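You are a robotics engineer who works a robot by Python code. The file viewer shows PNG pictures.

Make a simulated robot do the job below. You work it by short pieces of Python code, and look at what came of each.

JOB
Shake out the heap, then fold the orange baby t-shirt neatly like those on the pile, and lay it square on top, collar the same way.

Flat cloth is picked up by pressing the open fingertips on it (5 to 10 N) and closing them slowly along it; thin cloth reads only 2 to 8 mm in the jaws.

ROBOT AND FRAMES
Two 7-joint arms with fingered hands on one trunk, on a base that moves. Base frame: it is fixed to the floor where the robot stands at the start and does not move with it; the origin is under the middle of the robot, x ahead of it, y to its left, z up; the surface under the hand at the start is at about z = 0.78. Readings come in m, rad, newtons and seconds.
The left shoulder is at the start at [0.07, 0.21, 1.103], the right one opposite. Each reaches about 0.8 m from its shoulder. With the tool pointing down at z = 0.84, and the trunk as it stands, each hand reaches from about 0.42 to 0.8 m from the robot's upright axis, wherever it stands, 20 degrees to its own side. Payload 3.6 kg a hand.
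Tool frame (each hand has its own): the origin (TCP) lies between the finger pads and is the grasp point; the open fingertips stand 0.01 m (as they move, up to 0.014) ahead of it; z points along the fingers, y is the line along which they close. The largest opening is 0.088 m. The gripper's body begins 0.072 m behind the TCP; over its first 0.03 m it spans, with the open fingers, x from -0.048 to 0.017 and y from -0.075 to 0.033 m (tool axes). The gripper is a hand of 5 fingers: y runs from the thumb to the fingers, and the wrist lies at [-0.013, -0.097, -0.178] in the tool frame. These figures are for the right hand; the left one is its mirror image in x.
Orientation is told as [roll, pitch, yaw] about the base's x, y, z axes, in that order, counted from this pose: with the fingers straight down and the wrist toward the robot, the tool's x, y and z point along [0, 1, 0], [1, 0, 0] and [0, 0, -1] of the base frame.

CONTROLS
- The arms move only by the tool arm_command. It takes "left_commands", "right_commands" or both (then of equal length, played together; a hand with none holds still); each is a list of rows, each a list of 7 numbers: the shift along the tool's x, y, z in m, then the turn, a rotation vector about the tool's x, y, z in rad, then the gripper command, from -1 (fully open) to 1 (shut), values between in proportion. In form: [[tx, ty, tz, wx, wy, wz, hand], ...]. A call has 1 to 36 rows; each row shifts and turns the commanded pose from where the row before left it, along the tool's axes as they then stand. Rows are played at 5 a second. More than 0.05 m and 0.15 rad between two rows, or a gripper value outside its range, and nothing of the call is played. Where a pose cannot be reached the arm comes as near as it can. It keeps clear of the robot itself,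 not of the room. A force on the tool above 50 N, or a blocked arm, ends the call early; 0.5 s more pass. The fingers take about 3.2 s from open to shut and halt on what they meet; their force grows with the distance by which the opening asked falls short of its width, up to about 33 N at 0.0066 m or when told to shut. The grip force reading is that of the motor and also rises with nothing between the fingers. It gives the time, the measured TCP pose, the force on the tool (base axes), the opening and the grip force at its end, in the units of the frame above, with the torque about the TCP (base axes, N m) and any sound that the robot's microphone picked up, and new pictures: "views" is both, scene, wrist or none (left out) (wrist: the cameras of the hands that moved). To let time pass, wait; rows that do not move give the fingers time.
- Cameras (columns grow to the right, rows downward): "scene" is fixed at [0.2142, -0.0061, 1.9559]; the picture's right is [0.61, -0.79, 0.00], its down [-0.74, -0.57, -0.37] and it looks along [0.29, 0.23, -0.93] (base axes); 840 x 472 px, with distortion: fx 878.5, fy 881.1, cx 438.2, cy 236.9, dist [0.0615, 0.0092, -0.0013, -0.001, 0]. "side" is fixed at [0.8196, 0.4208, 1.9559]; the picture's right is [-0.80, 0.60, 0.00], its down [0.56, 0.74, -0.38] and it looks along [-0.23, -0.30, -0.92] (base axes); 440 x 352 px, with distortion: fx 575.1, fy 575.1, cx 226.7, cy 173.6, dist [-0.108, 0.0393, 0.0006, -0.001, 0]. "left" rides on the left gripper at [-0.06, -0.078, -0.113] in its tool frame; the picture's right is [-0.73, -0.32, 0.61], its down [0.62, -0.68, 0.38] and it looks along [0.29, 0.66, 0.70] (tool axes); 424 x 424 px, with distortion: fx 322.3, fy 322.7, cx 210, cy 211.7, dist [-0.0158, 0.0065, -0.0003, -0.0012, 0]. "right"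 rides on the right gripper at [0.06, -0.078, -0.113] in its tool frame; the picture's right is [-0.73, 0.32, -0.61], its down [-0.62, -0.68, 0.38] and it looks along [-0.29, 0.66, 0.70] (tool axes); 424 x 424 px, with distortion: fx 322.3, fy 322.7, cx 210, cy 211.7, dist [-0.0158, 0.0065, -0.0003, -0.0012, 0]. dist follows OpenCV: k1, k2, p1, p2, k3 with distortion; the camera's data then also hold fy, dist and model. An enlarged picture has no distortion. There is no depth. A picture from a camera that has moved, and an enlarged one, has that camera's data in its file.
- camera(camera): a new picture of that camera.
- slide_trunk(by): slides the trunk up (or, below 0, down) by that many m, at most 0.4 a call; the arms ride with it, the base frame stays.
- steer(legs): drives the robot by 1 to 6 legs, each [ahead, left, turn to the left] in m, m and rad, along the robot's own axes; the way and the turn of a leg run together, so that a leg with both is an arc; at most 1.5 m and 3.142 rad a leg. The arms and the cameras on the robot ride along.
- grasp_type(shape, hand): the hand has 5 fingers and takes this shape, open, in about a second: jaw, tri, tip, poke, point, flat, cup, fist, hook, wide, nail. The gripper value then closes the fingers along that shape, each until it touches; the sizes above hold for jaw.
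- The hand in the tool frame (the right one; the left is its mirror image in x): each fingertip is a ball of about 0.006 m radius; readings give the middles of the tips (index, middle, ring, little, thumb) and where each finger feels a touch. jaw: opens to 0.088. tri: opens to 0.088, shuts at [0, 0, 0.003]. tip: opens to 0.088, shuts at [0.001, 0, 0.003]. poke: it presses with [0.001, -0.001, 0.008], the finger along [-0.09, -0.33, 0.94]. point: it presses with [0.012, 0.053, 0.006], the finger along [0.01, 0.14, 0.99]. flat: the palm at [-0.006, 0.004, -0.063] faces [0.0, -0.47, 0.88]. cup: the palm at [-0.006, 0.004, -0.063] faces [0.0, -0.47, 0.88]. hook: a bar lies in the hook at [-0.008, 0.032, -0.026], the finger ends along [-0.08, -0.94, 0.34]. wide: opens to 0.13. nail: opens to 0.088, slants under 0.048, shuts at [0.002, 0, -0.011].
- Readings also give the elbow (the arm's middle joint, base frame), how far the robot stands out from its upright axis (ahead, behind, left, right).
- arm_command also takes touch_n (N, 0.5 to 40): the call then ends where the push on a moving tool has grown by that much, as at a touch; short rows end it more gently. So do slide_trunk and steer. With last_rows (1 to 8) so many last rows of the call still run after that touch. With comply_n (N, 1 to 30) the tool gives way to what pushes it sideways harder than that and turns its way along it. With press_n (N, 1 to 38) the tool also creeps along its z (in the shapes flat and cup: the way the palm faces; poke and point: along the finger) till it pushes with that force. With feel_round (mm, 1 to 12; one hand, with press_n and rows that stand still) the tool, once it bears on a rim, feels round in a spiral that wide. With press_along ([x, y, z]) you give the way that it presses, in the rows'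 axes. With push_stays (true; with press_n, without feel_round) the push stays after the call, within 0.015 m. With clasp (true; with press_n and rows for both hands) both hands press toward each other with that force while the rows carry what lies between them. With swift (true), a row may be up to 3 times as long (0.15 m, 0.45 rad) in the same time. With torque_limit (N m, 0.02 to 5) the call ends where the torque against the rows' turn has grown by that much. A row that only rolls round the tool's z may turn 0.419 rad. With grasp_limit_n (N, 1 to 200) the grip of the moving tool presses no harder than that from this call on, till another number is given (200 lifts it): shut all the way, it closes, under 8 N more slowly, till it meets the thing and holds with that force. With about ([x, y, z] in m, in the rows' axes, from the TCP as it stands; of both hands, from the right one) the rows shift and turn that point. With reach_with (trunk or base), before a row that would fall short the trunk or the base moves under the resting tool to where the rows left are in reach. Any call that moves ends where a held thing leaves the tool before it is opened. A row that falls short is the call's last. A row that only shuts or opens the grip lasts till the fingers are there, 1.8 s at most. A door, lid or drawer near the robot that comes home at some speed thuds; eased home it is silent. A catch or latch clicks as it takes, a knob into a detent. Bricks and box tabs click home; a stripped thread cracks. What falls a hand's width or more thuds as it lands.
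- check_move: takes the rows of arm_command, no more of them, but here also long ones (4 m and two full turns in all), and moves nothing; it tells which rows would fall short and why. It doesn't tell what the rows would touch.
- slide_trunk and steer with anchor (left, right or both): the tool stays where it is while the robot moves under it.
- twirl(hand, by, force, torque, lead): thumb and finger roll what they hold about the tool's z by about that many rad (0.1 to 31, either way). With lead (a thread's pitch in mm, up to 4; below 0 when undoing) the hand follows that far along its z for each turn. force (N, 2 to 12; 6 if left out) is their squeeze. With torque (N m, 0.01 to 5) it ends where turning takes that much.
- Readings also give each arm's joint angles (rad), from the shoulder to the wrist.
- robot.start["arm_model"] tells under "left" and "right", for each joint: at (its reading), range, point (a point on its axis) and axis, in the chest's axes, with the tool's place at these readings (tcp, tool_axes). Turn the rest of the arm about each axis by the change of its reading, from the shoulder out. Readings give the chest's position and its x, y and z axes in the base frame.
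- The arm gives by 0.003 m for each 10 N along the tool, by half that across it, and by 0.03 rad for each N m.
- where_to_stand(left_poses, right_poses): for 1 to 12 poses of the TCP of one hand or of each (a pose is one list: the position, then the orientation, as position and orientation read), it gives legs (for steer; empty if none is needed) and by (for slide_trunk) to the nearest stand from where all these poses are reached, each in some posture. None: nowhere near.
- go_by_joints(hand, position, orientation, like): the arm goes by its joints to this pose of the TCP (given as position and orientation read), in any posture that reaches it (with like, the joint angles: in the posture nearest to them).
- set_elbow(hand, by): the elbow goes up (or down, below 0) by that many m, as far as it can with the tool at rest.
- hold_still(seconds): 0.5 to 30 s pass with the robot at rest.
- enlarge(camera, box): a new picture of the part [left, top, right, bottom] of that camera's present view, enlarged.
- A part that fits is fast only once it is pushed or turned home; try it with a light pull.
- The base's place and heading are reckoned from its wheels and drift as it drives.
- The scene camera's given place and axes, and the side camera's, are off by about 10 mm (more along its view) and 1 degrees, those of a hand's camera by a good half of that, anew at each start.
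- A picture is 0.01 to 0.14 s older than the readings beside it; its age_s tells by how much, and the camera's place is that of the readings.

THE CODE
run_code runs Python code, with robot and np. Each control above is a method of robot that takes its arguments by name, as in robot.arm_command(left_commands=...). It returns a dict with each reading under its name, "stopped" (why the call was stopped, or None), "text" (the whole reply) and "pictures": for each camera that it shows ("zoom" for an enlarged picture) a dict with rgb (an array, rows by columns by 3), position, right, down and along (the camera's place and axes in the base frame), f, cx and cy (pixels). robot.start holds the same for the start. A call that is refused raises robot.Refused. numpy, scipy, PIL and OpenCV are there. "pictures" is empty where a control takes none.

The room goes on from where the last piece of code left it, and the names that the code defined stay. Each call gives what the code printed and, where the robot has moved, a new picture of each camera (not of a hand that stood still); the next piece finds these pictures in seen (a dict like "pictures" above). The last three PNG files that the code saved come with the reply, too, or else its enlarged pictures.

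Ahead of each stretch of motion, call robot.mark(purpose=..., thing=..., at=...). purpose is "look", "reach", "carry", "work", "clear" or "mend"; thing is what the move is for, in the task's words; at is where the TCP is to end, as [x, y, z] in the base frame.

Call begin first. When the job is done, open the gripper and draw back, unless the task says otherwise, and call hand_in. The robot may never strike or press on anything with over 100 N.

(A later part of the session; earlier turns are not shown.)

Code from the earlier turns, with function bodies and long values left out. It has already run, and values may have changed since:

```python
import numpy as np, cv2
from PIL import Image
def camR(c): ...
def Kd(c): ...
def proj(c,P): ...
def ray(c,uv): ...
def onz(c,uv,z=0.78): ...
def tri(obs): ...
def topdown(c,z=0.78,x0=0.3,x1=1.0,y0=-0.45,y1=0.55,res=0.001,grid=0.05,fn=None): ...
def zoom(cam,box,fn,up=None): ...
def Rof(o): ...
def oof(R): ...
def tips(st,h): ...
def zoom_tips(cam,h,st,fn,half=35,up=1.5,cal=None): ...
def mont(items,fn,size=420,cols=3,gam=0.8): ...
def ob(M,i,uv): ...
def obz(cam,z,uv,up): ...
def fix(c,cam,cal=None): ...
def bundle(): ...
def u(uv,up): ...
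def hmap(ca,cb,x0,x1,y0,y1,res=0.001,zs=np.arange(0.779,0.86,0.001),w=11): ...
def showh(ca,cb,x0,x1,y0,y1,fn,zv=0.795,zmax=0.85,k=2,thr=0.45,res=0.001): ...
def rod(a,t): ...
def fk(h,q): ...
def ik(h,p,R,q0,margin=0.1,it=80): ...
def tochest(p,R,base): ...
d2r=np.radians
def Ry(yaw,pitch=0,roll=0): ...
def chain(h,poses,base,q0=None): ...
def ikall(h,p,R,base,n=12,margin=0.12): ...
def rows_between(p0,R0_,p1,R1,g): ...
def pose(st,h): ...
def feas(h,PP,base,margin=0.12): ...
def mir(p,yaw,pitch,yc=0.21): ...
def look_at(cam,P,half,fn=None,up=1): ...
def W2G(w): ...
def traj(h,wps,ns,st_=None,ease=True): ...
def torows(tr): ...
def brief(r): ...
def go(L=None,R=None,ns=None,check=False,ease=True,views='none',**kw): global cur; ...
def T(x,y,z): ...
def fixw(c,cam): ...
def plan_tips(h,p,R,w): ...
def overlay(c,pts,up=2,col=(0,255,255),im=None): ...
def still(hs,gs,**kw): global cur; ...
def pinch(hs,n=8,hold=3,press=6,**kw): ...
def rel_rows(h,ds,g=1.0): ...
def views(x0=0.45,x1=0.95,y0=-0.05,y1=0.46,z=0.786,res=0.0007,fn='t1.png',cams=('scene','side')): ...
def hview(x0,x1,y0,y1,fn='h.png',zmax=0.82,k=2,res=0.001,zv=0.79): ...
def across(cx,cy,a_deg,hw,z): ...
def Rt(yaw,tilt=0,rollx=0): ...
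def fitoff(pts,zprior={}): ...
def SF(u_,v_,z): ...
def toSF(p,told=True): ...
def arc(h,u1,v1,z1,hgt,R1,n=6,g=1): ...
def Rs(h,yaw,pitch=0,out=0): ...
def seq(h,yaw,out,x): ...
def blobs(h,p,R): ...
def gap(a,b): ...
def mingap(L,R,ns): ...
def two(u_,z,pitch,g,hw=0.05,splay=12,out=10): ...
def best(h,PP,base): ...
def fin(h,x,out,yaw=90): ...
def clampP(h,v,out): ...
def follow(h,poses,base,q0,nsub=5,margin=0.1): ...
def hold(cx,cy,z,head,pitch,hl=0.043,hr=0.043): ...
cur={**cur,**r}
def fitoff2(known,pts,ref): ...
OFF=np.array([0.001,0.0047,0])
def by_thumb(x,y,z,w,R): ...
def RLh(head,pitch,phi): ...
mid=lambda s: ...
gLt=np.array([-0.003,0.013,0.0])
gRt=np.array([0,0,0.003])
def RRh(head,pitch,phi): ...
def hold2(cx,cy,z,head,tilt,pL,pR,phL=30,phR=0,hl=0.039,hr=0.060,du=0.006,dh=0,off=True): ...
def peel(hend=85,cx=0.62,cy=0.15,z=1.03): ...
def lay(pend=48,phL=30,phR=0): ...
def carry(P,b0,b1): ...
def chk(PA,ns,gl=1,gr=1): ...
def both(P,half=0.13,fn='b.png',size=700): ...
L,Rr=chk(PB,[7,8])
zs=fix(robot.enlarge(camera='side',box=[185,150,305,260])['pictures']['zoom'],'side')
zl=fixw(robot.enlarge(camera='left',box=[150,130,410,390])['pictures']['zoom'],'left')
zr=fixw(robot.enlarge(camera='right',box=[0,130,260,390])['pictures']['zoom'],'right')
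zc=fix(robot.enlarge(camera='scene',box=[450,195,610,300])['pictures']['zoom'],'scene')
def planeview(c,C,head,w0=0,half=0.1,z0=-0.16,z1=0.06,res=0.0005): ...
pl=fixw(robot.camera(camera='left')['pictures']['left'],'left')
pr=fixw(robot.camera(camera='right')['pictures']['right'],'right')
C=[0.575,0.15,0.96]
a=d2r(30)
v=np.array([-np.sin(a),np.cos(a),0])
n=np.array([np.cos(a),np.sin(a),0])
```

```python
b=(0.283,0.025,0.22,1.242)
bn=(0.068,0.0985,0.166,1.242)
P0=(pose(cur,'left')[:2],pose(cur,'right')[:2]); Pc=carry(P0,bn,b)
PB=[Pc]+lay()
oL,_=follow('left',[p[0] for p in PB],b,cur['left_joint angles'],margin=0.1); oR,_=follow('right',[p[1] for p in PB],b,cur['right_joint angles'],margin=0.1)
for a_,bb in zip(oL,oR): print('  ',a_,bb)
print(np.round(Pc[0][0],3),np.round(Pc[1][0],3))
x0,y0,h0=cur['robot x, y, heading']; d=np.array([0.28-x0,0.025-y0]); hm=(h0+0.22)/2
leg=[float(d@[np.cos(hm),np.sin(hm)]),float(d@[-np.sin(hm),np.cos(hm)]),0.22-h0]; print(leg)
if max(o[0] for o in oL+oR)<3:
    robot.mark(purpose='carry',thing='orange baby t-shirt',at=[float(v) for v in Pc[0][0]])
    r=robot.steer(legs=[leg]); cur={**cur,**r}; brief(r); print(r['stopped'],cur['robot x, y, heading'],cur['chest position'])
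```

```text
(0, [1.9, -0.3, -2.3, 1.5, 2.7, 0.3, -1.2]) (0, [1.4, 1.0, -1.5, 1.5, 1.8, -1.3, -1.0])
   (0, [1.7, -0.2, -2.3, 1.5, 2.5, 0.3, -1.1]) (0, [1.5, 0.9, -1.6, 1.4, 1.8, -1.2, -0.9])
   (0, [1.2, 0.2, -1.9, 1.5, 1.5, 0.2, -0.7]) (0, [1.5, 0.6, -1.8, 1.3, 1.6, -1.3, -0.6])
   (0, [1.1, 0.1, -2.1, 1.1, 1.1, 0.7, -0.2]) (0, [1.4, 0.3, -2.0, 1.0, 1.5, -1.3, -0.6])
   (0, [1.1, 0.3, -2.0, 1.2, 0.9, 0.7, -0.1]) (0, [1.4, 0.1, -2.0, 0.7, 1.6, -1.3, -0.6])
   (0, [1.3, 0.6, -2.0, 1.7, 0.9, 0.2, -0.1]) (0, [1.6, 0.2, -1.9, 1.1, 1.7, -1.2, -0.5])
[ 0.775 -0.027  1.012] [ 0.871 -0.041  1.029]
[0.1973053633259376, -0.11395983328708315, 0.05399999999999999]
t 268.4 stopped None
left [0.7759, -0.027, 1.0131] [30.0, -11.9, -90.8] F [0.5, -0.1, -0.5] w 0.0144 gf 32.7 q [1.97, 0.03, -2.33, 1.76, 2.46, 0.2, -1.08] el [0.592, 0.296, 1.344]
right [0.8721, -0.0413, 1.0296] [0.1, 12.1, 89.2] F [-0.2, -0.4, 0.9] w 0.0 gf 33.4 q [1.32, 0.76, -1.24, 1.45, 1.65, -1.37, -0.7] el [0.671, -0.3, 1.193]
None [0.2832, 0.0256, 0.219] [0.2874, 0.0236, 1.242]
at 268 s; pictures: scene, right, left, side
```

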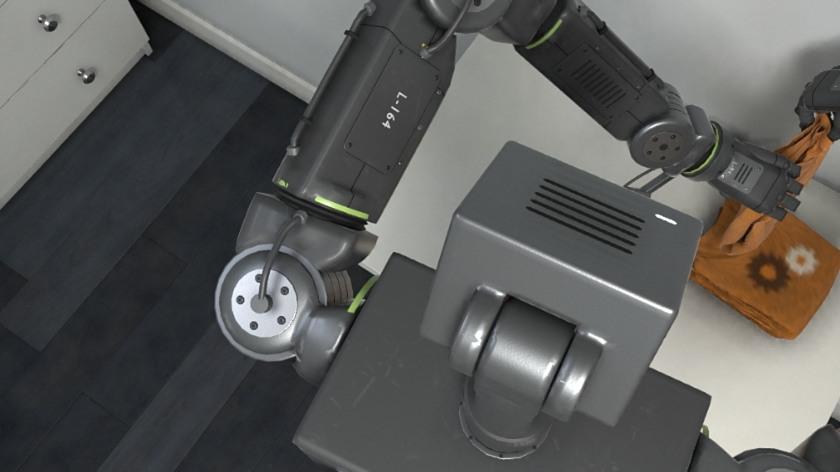

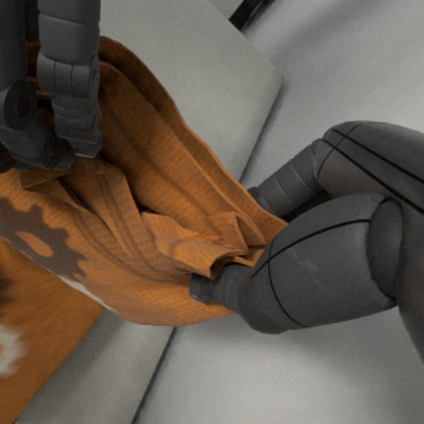

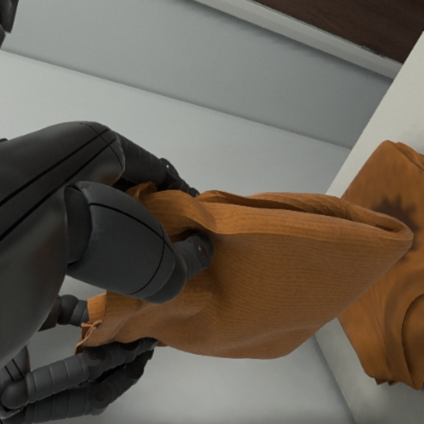

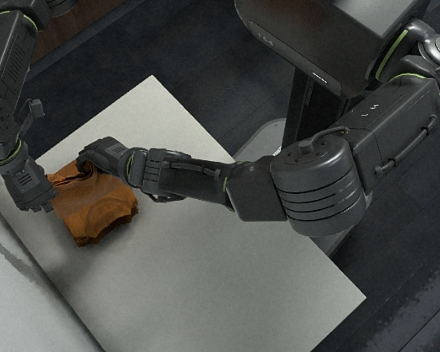

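```python
PILE=np.array([[0.731,-0.015,0.839],[0.733,-0.178,0.839],[0.871,-0.178,0.839],[0.879,-0.015,0.839]])
def over(c,k=2,extra=[],gam=0.8,tip=True):
    im=cv2.resize(c['rgb'],None,fx=k,fy=k,interpolation=cv2.INTER_CUBIC); im=(255*(im/255.)**gam).astype(np.uint8)
    U=lambda P:((proj(c,P)+0.5)*k-0.5)
    for i in range(4):
        seg=np.linspace(PILE[i],PILE[(i+1)%4],12); uv=U(seg)
        if np.abs(uv).max()<5000: cv2.polylines(im,[uv.astype(np.int32)],False,(0,255,0),1,cv2.LINE_AA)
    pts=[(p,(0,255,255)) for p in([0.8256,-0.1291,0.8404],[0.7859,-0.1041,0.838])]+[(p,(255,0,255)) for p in extra]
    if tip: pts+=[(p,(255,0,0)) for h in('left','right') for p in tips(cur,h)-OFF]
    for p,col in pts:
        uv=U([p])[0]
        if np.abs(uv).max()<5000: cv2.circle(im,(int(round(uv[0])),int(round(uv[1]))),3,col,-1)
    return im
zc=fix(robot.enlarge(camera='scene',box=[660,60,840,345])['pictures']['zoom'],'scene')
zs=fix(robot.enlarge(camera='side',box=[0,125,160,253])['pictures']['zoom'],'side')
pl=fixw(robot.camera(camera='left')['pictures']['left'],'left'); pr=fixw(robot.camera(camera='right')['pictures']['right'],'right')
Image.fromarray(over(zc,2)).save('a.png'); Image.fromarray(over(zs,2.5)).save('b.png')
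Image.fromarray(np.hstack([over(pl),over(pr)])).save('hands.png')
```

```text
at 268 s; pictures: a.png, b.png, hands.png
```

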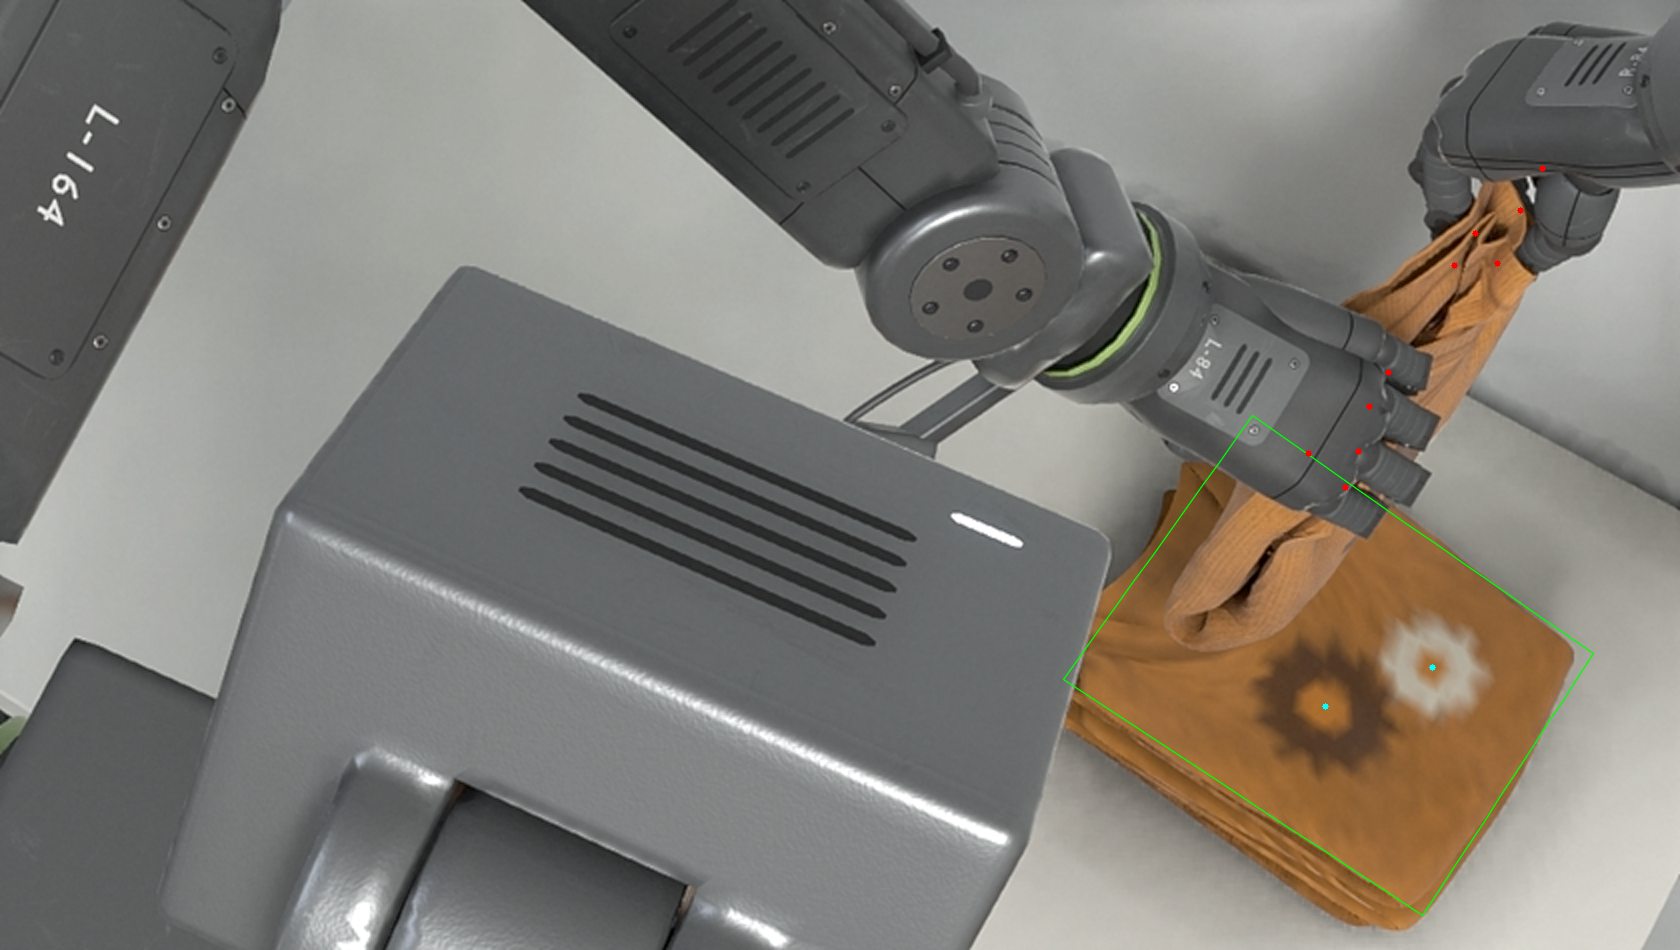

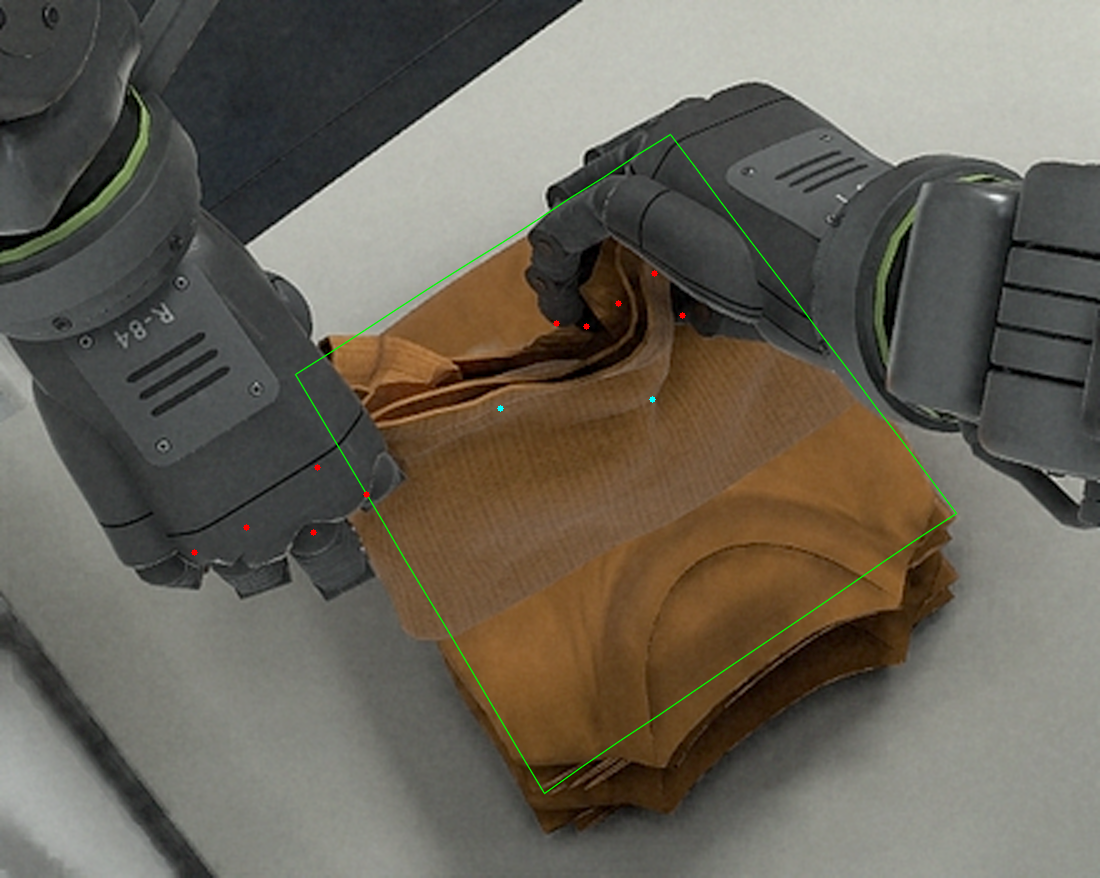

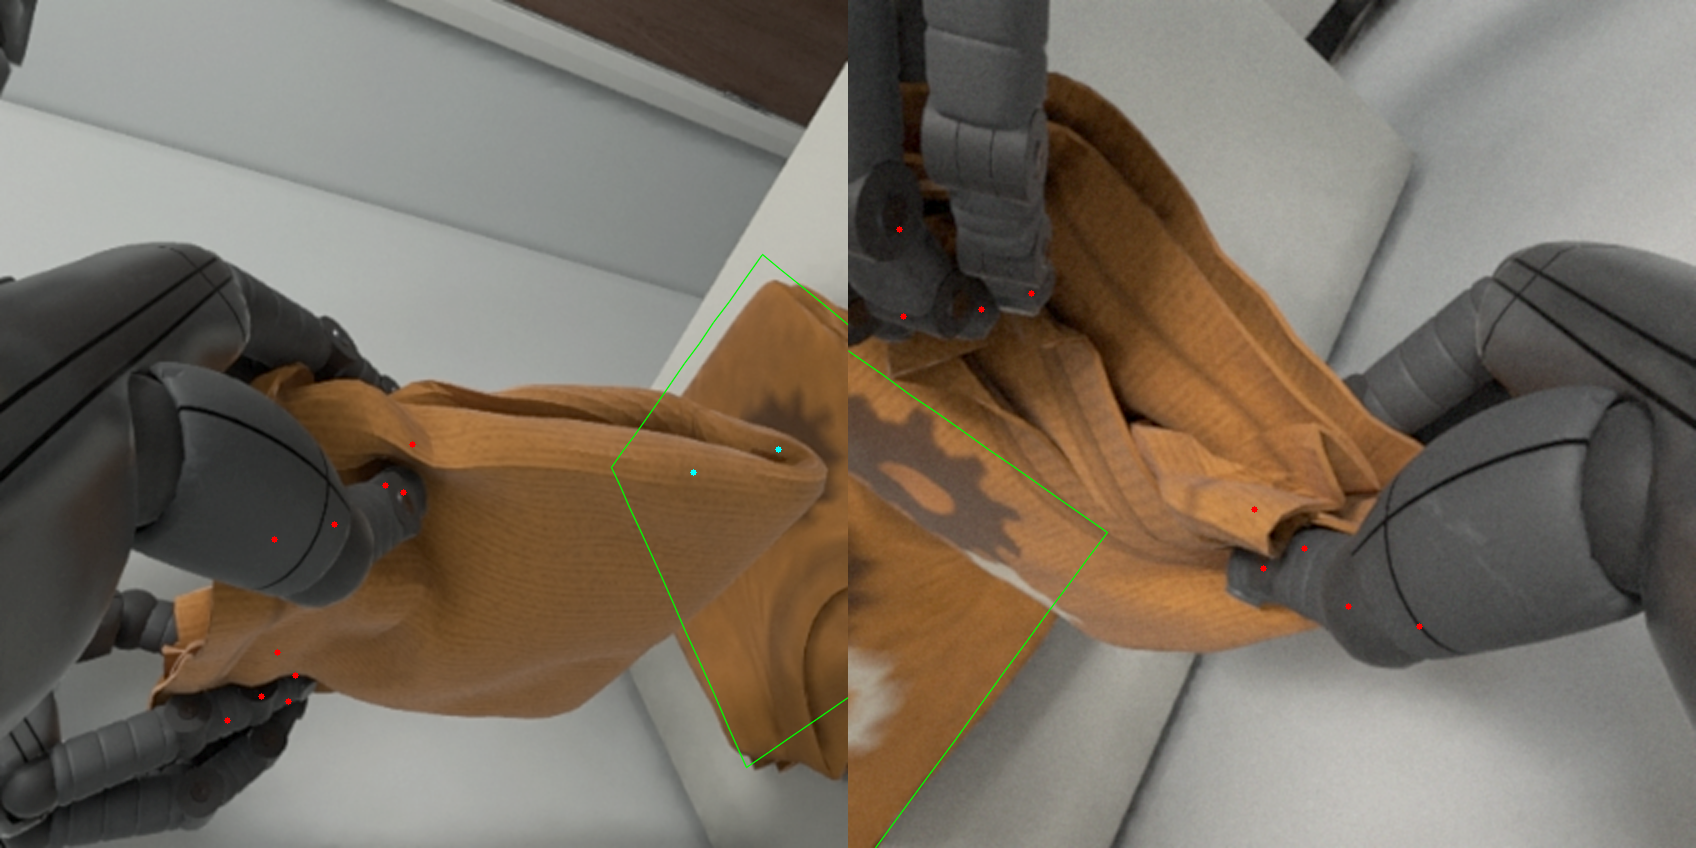

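```python
def td(c,z=0.839,box=(0.70,0.91,-0.21,0.03),res=0.0005):
    x0,x1,y0,y1=box; im=topdown(c,z,x0,x1,y0,y1,res,0); im=(255*(im/255.)**0.8).astype(np.uint8); ov=im.copy()
    for x in np.arange(np.ceil(x0/0.02-1e-6)*0.02,x1,0.02): q=int(round((x1-x)/res)); cv2.line(ov,(0,q),(im.shape[1],q),(0,120,255),1)
    for y in np.arange(np.ceil(y0/0.02-1e-6)*0.02,y1,0.02): q=int(round((y1-y)/res)); cv2.line(ov,(q,0),(q,im.shape[0]),(0,120,255),1)
    im=cv2.addWeighted(im,0.78,ov,0.22,0)
    for x in np.arange(np.ceil(x0/0.04-1e-6)*0.04,x1,0.04): cv2.putText(im,'%.2f'%x,(2,int(round((x1-x)/res))-2),0,0.38,(255,0,0),1)
    for y in np.arange(np.ceil(y0/0.04-1e-6)*0.04,y1,0.04): cv2.putText(im,'%.2f'%y,(int(round((y1-y)/res))+1,12),0,0.38,(255,0,0),1)
    return im
Image.fromarray(np.vstack([np.hstack([td(zc),td(zs)]),np.hstack([td(pl),td(pr)])])).save('a.png')
C=np.array([(np.array(cur['left_position'])+pose(cur,'left')[1]@gLt),(np.array(cur['right_position'])+pose(cur,'right')[1]@gRt)])-OFF; print(C)
print('Lfold',tri([(zc,(1185/2,632/2)),(pl,(822/2,470/2))]))
print('Rfold',tri([(zs,(415/2.5,635/2.5)),(pl,(565/2,712/2))]))
```

```text
[[ 0.77211772 -0.04469156  1.01431586]
 [ 0.87108533 -0.04662817  1.02666654]]
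Lfold (array([ 0.74741971, -0.0412747 ,  0.90064892]), [np.float64(0.0), np.float64(0.0)])
Rfold (array([ 0.88087569, -0.04171569,  0.91588544]), [np.float64(0.0047), np.float64(0.0047)])
at 268 s; pictures: a.png
```

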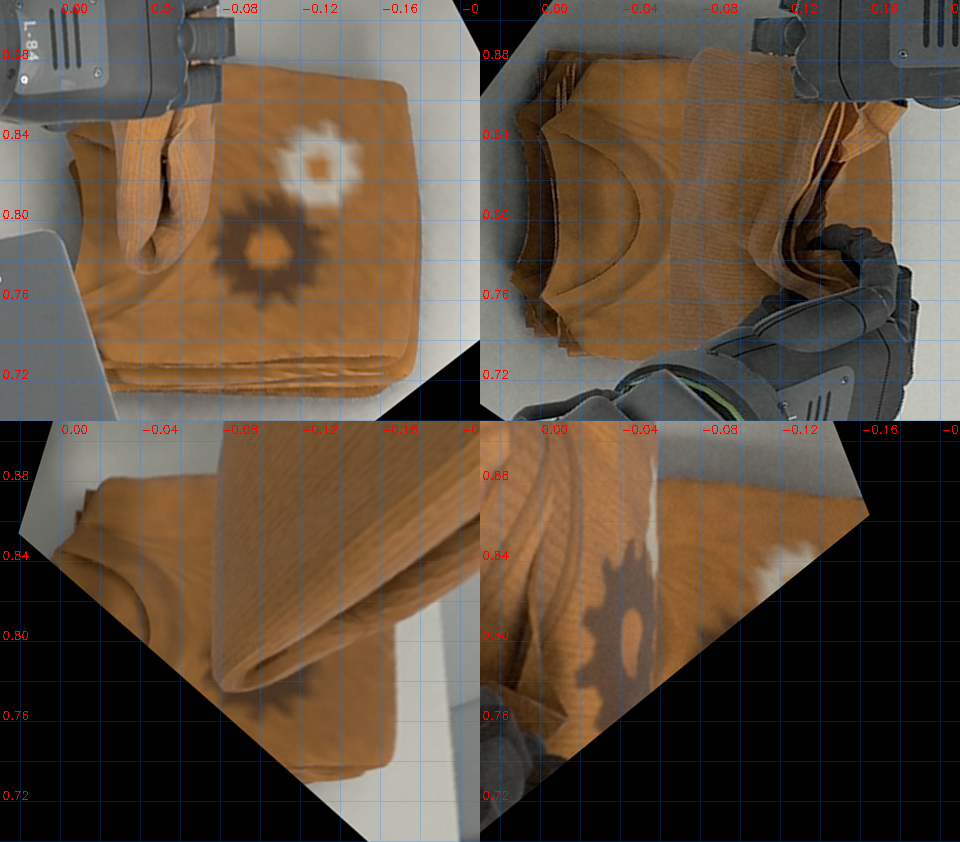

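```python
OFF=np.array([0.004,0.0098,0.0])
PL=[hold2(0.800,-0.125,1.01,90,90,-20,-20),hold2(0.799,-0.163,0.962,90,100,-25,-25),hold2(0.799,-0.130,0.942,90,120,-34,-34),hold2(0.800,-0.088,0.905,90,150,-44,-44),hold2(0.802,-0.066,0.866,90,175,-50,-50),hold2(0.802,0.02,0.866,90,175,-50,-50)]
chk(PL,[6,6,5,5,5,6]); chk(PL[:2],[6,7])
```

```text
every row is in reach
gap 0.06
every row is in reach
gap 0.062
at 268 s; pictures: scene, side
```

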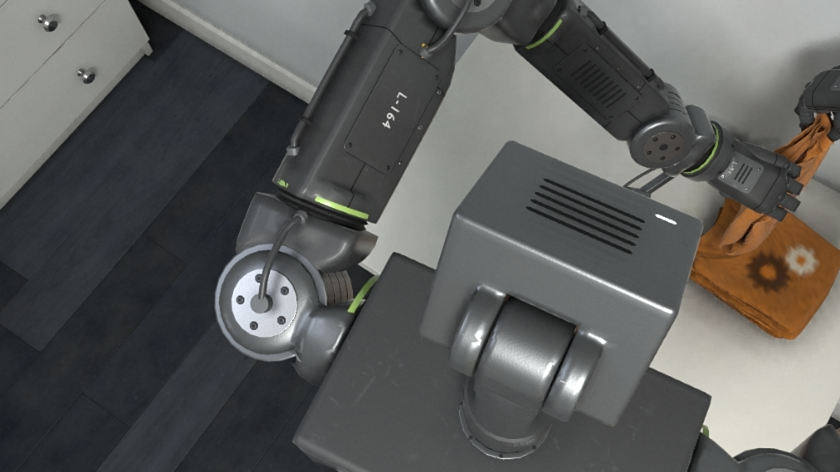

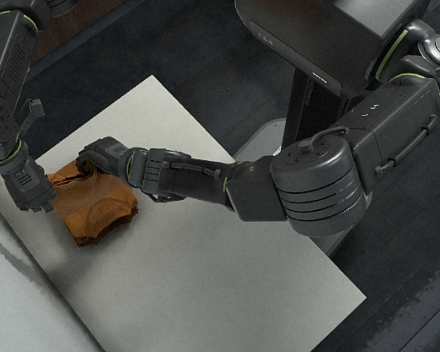

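```python
for P in PL:
    o=[]
    for h,p in zip(('left','right'),P):
        B,rb=blobs(h,p[0]-OFF,p[1]); o.append((round((B[:,2]-rb).min(),3),round((B[:,0]+rb).max(),3),np.round(B[0],3).tolist()))
    print(o)
L,Rr=chk(PL[:2],[6,7])
robot.mark(purpose='carry',thing='orange baby t-shirt',at=[float(v) for v in L[-1][0]])
r=go(L=L,R=Rr,ns=[6,7])
def look(k=2,tip=False):
    global zc,zs,pl,pr
    zc=fix(robot.enlarge(camera='scene',box=[640,165,840,345])['pictures']['zoom'],'scene')
    zs=fix(robot.enlarge(camera='side',box=[0,125,160,253])['pictures']['zoom'],'side')
    pl=fixw(robot.camera(camera='left')['pictures']['left'],'left'); pr=fixw(robot.camera(camera='right')['pictures']['right'],'right')
    a=over(zc,1.5,tip=tip); b=over(zs,a.shape[0]/zs['rgb'].shape[0],tip=tip); a=a[:,200:-150]
    Image.fromarray(np.hstack([a,cv2.resize(b,(b.shape[1],a.shape[0]))])).save('a.png')
    Image.fromarray(np.hstack([over(pl,tip=tip),over(pr,tip=tip)])).save('hands.png')
look()
```

```text
[(np.float64(0.995), np.float64(0.787), [0.648, -0.006, 1.04]), (np.float64(1.017), np.float64(0.928), [0.797, -0.163, 1.162])]
[(np.float64(0.943), np.float64(0.786), [0.647, -0.043, 0.982]), (np.float64(0.966), np.float64(0.927), [0.796, -0.187, 1.117])]
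[(np.float64(0.915), np.float64(0.786), [0.647, -0.009, 0.943]), (np.float64(0.94), np.float64(0.927), [0.796, -0.129, 1.098])]
[(np.float64(0.863), np.float64(0.787), [0.648, 0.03, 0.887]), (np.float64(0.895), np.float64(0.928), [0.797, -0.059, 1.057])]
[(np.float64(0.814), np.float64(0.789), [0.65, 0.049, 0.838]), (np.float64(0.85), np.float64(0.93), [0.799, -0.02, 1.012])]
[(np.float64(0.814), np.float64(0.789), [0.65, 0.135, 0.838]), (np.float64(0.85), np.float64(0.93), [0.799, 0.066, 1.012])]
every row is in reach
gap 0.062
t 271.7 stopped None
left [0.7675, -0.1418, 0.951] [30.2, -24.6, -90.1] F [1.0, -0.4, -0.2] w 0.0144 gf 32.5 q [1.47, -0.09, -2.07, 1.48, 2.7, 0.26, -1.6] el [0.61, 0.26, 1.197]
right [0.8636, -0.1511, 0.9701] [0.2, 25.0, 90.1] F [-0.2, -1.3, 1.0] w 0.0 gf 32.7 q [1.56, 0.93, -1.78, 1.49, 1.74, -1.22, -0.83] el [0.65, -0.343, 1.235]
  | left joints allow a turn about the tool's z of: [1.571, -1.745]
  | right joints allow a turn about the tool's z of: [1.92, -0.698]
at 272 s; pictures: scene, right, left, side, a.png, hands.png
```

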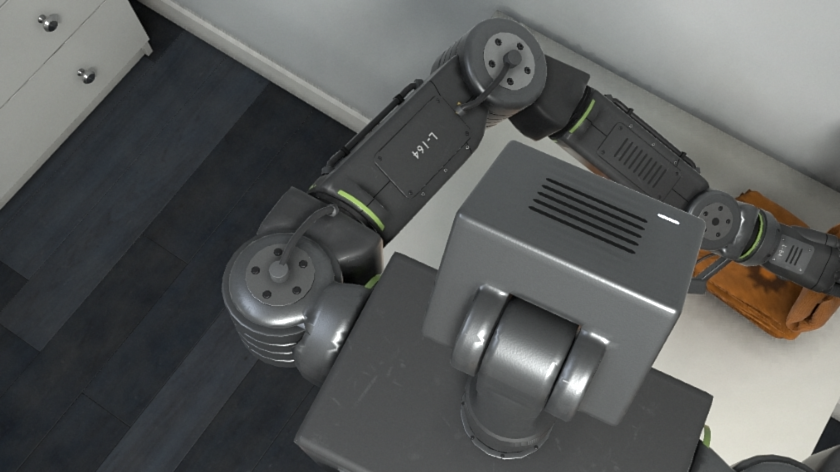

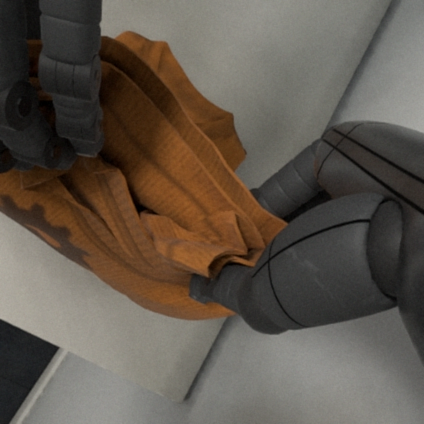

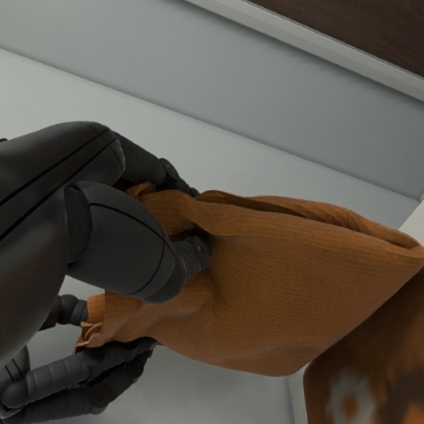

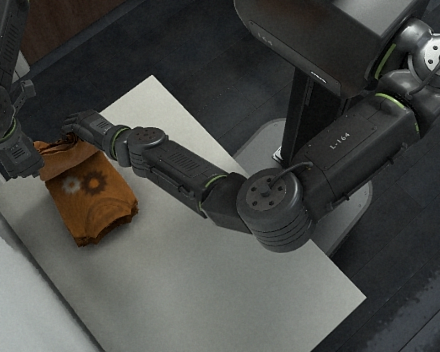

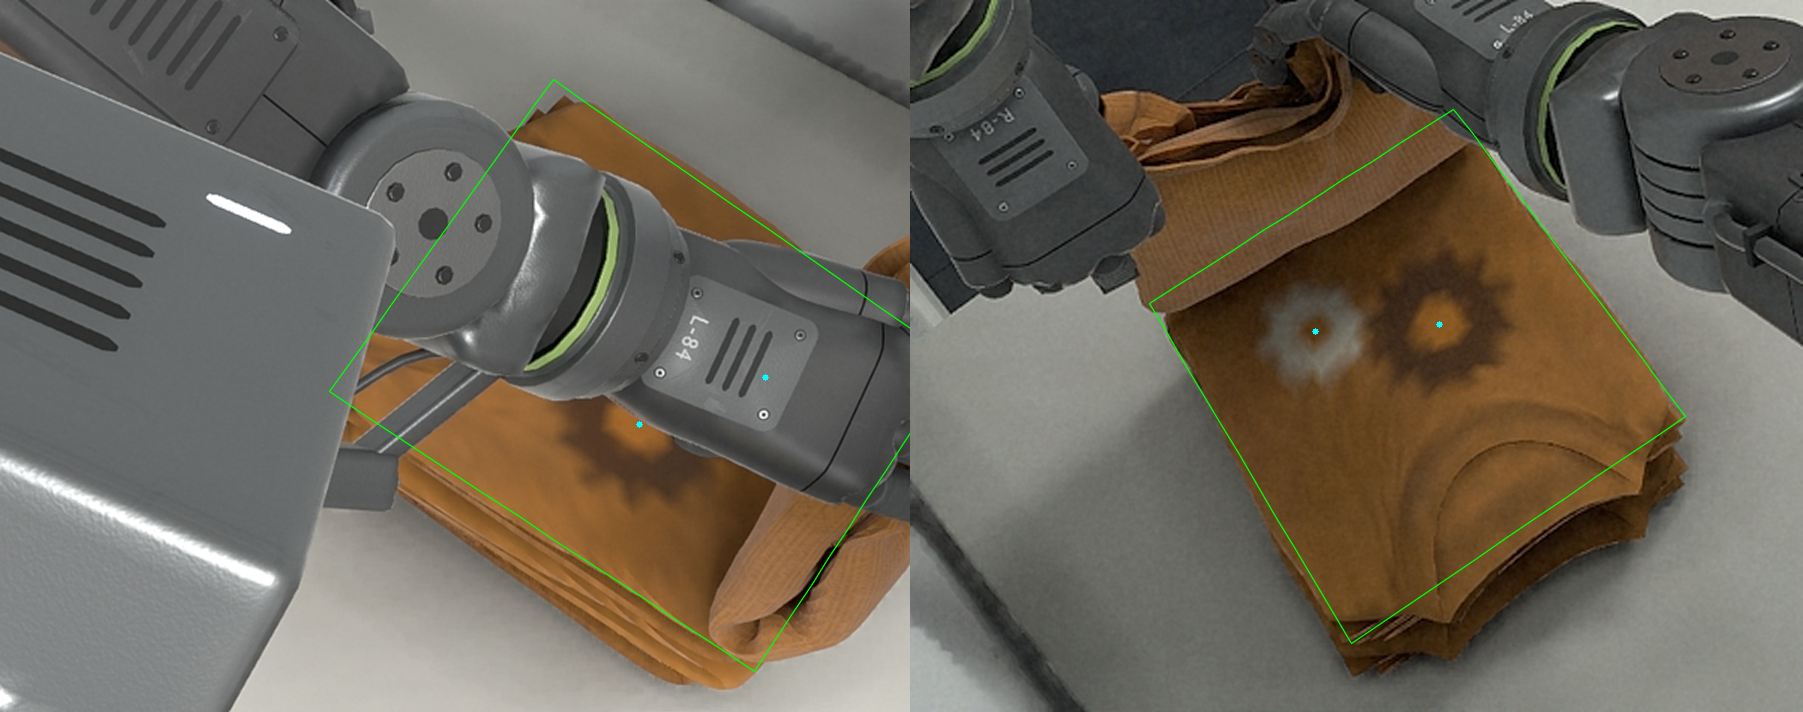

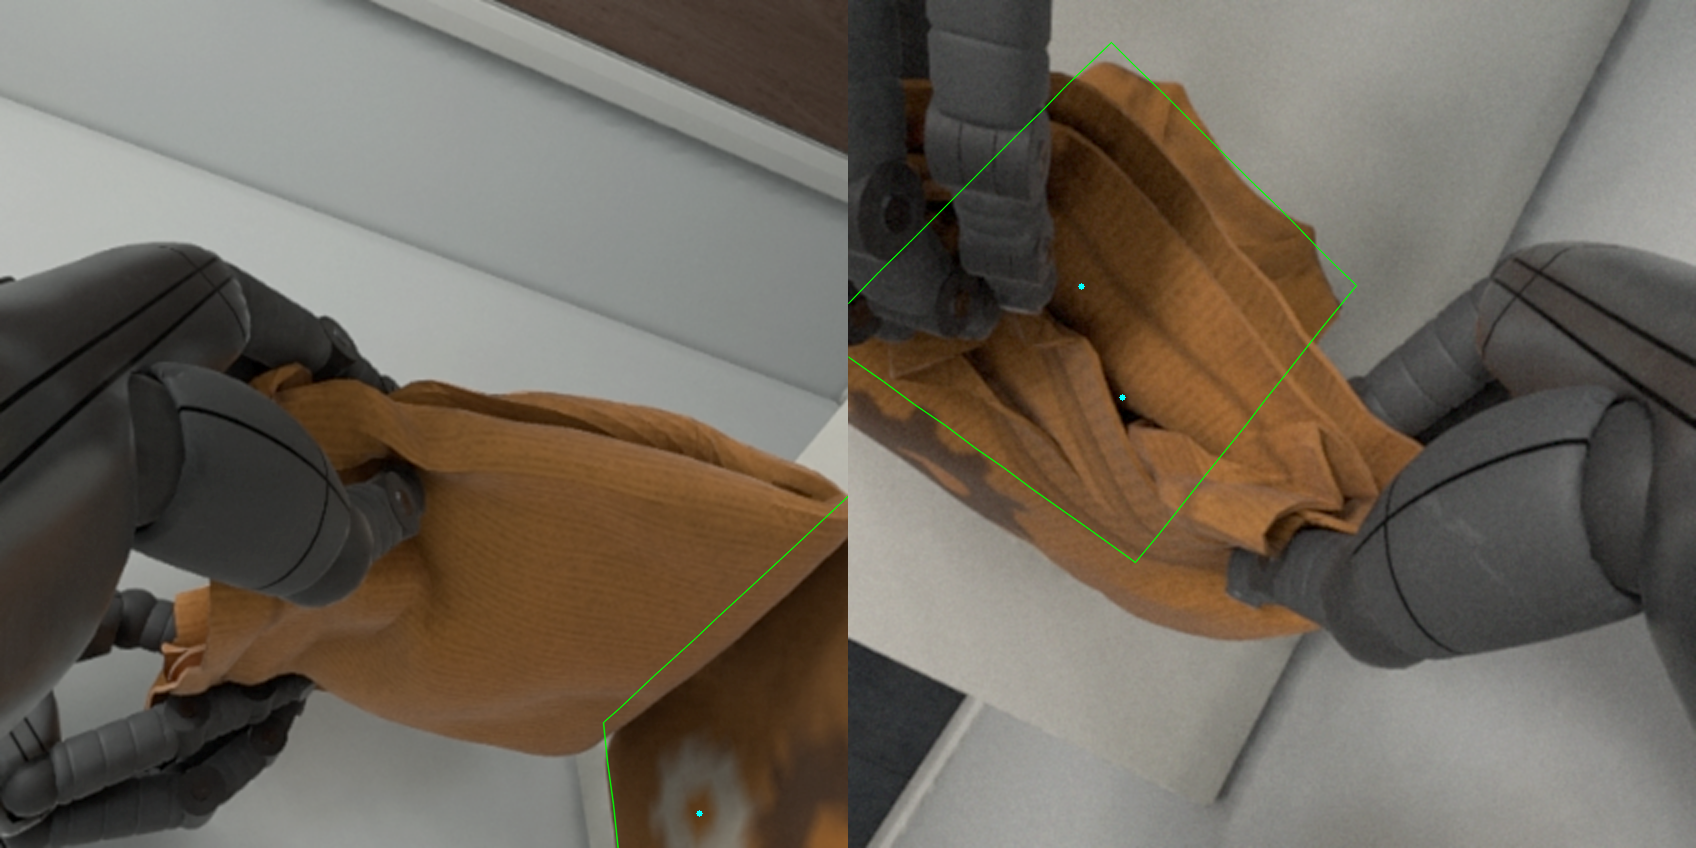

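```python
PL=[hold2(0.799,-0.175,0.961,90,100,-27,-27),hold2(0.799,-0.160,0.947,90,108,-31,-31),hold2(0.7995,-0.127,0.934,90,124,-37,-37),hold2(0.8005,-0.092,0.903,90,150,-45,-45),hold2(0.802,-0.070,0.870,90,172,-50,-50)]
ns=[3,3,4,5,6]
L,Rr=chk(PL,ns)
robot.mark(purpose='carry',thing='orange baby t-shirt',at=[float(v) for v in L[-1][0]])
r=go(L=L,R=Rr,ns=ns)
look()
```

```text
every row is in reach
gap 0.061
t 280.9 stopped None
left [0.7688, -0.0572, 0.8607] [29.7, -50.2, -89.7] F [0.3, -0.2, 0.1] w 0.0147 gf 33.1 q [0.46, 0.08, -0.99, 1.16, 2.35, -0.58, -2.29] el [0.451, 0.279, 0.974]
right [0.8657, -0.0518, 0.8731] [-0.3, 49.9, 89.5] F [0.1, -4.1, 3.4] w 0.0 gf 32.8 q [1.48, 0.33, -2.06, 1.09, 1.6, -1.25, -0.55] el [0.704, -0.173, 1.2]
  | left joints allow a turn about the tool's z of: [4.887, -1.222]
  | right joints allow a turn about the tool's z of: [1.396, -0.349]
at 282 s; pictures: scene, right, left, side, a.png, hands.png
```

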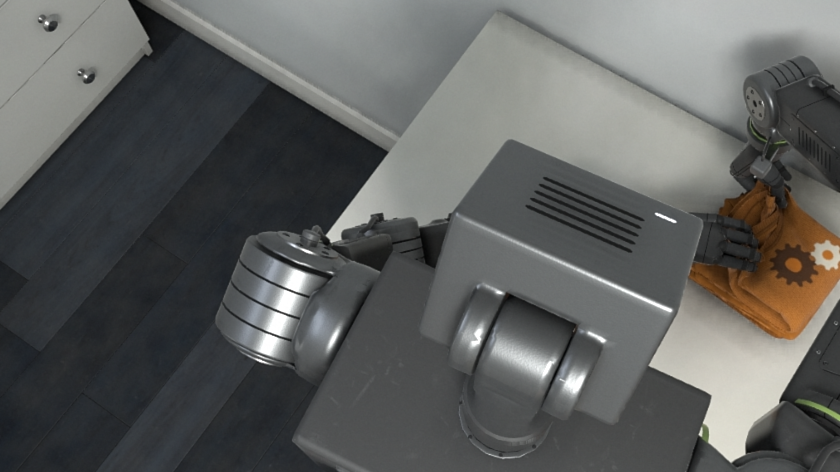

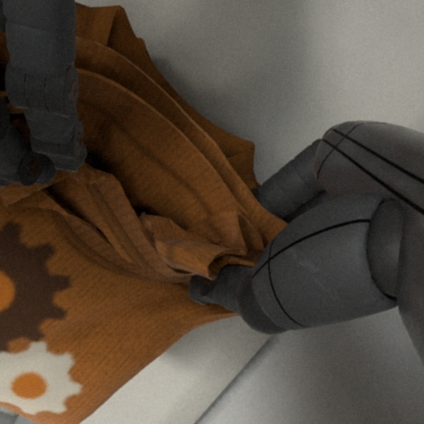

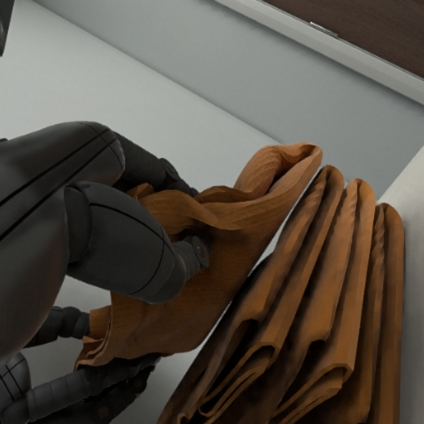

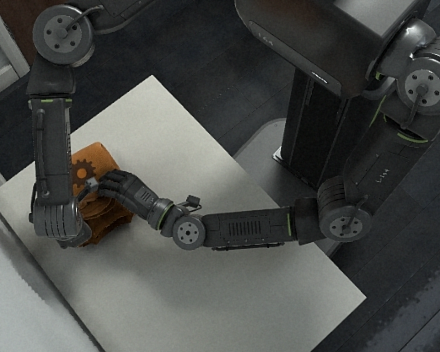

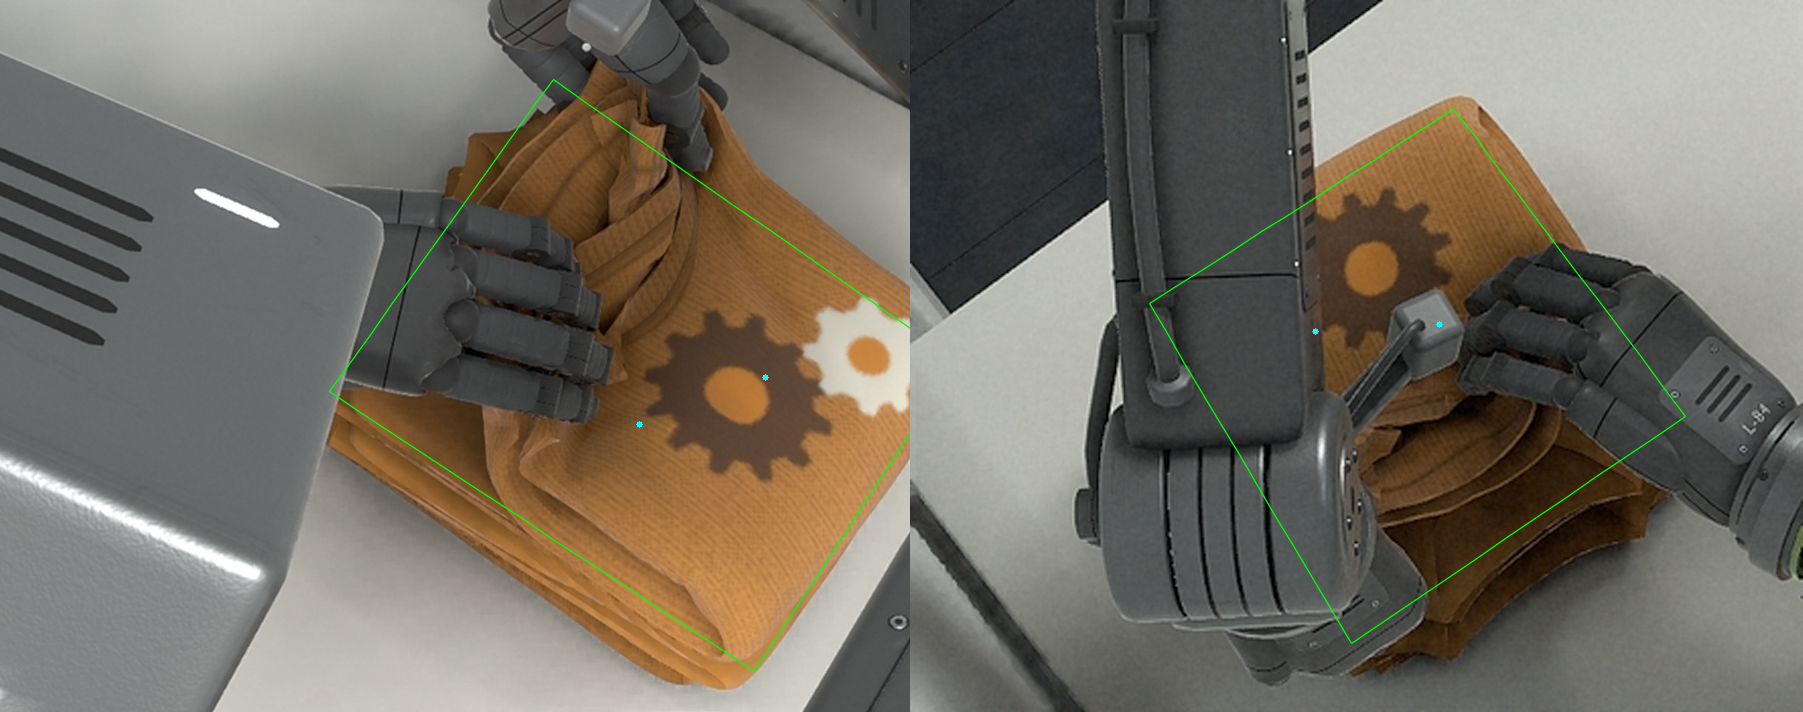

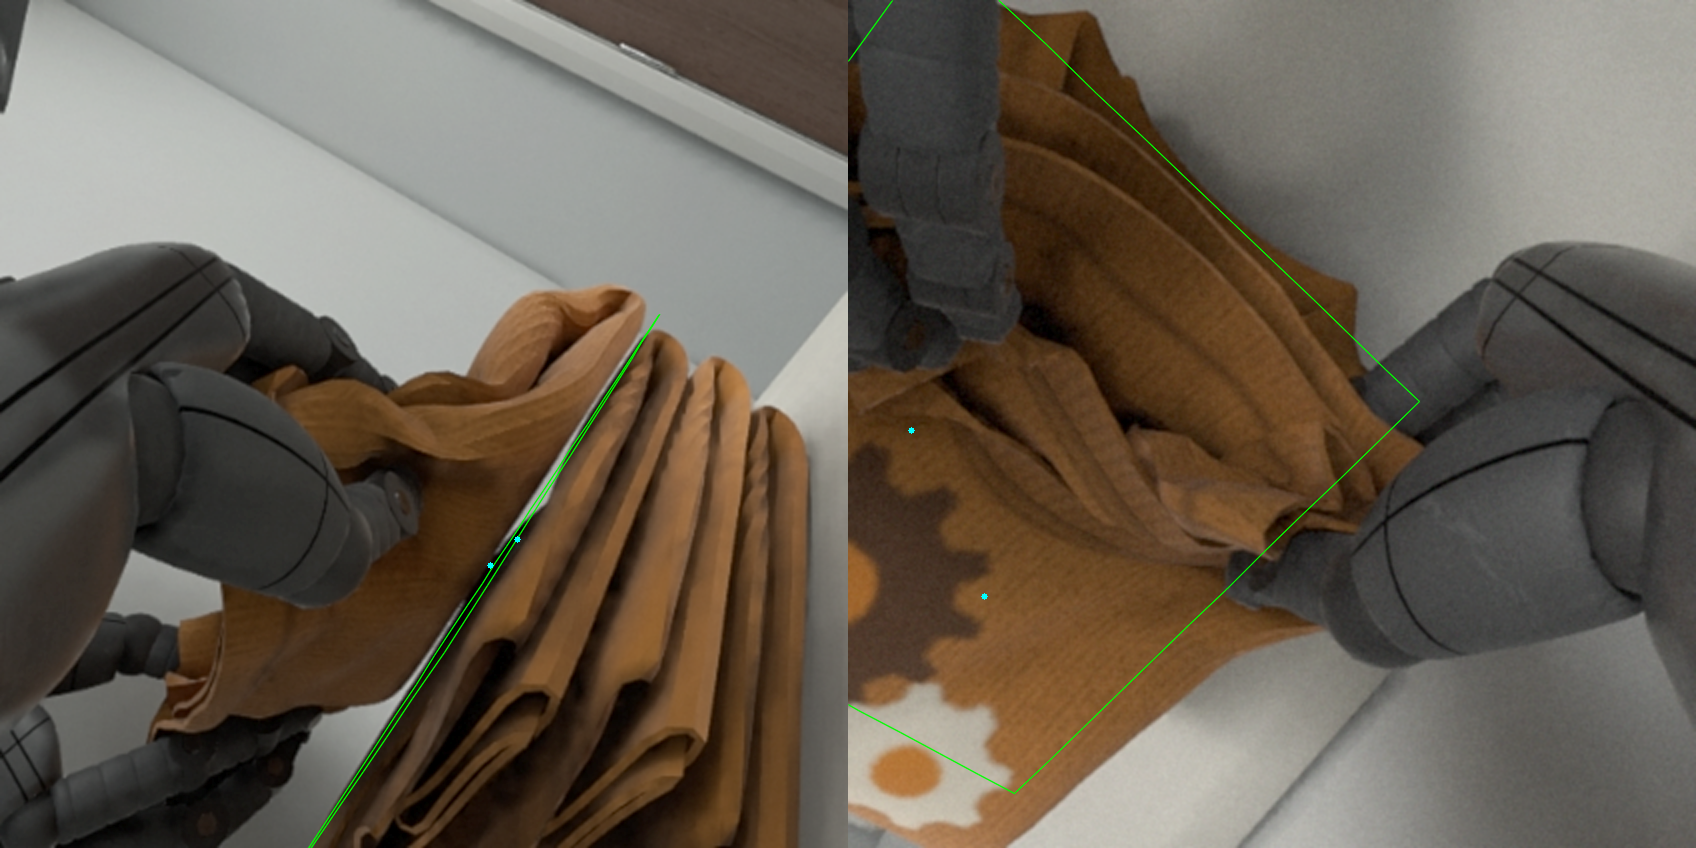

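```python
bx=(0.70,0.91,-0.21,0.03)
def tdp(c,z):
    im=td(c,z,bx); res=0.0005
    P=np.array([[(bx[3]-p[1])/res,(bx[1]-p[0])/res] for p in PILE]).astype(np.int32); cv2.polylines(im,[P],True,(0,255,0),1); return im
Image.fromarray(np.vstack([np.hstack([tdp(c,z) for c in(zc,zs,pr)]) for z in(0.858,0.878)])).save('a.png')
k=1.5; ks=712/zs['rgb'].shape[0]
print('fold near corner',tri([(zc,((740+200)/k,657/k)),(pl,(628/2,290/2))]),tri([(zs,((1470-910)/ks,98/ks)),(pl,(628/2,290/2))]))
print('brown gear',tri([(zc,((736+200)/k,395/k)),(zs,((1371-910)/ks,268/ks))]))
print('white gear',tri([(zc,((868+200)/k,355/k)),(pr,((905-848)/2,771/2))]))
print(np.round(tips(cur,'left')-OFF,4)); print(np.round(tips(cur,'right')-OFF,4)); print(cur['left_touch'],cur['right_touch'])
```

```text
fold near corner (array([ 0.728454  , -0.16996089,  0.85149402]), [np.float64(0.0001), np.float64(0.0001)]) (array([ 0.72739289, -0.17067394,  0.85173221]), [np.float64(0.0011), np.float64(0.0011)])
brown gear (array([ 0.79547359, -0.12123415,  0.87452795]), [np.float64(0.0002), np.float64(0.0002)])
white gear (array([ 0.83191163, -0.14795356,  0.87899571]), [np.float64(0.0002), np.float64(0.0002)])
[[ 0.762  -0.0842  0.874 ]
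 [ 0.7743 -0.0792  0.8742]
 [ 0.7856 -0.0681  0.8784]
 [ 0.7911 -0.0564  0.8896]
 [ 0.7632 -0.068   0.8686]]
[[ 0.8552 -0.0605  0.8645]
 [ 0.8721 -0.0615  0.8649]
 [ 0.8843 -0.0623  0.874 ]
 [ 0.8972 -0.0542  0.8799]
 [ 0.862  -0.0676  0.8762]]
[None, None, [0.0259, -0.0003, 0.0067], None, None] [None, None, [-0.0266, 0.0008, 0.0065], None, None]
at 282 s; pictures: a.png
```

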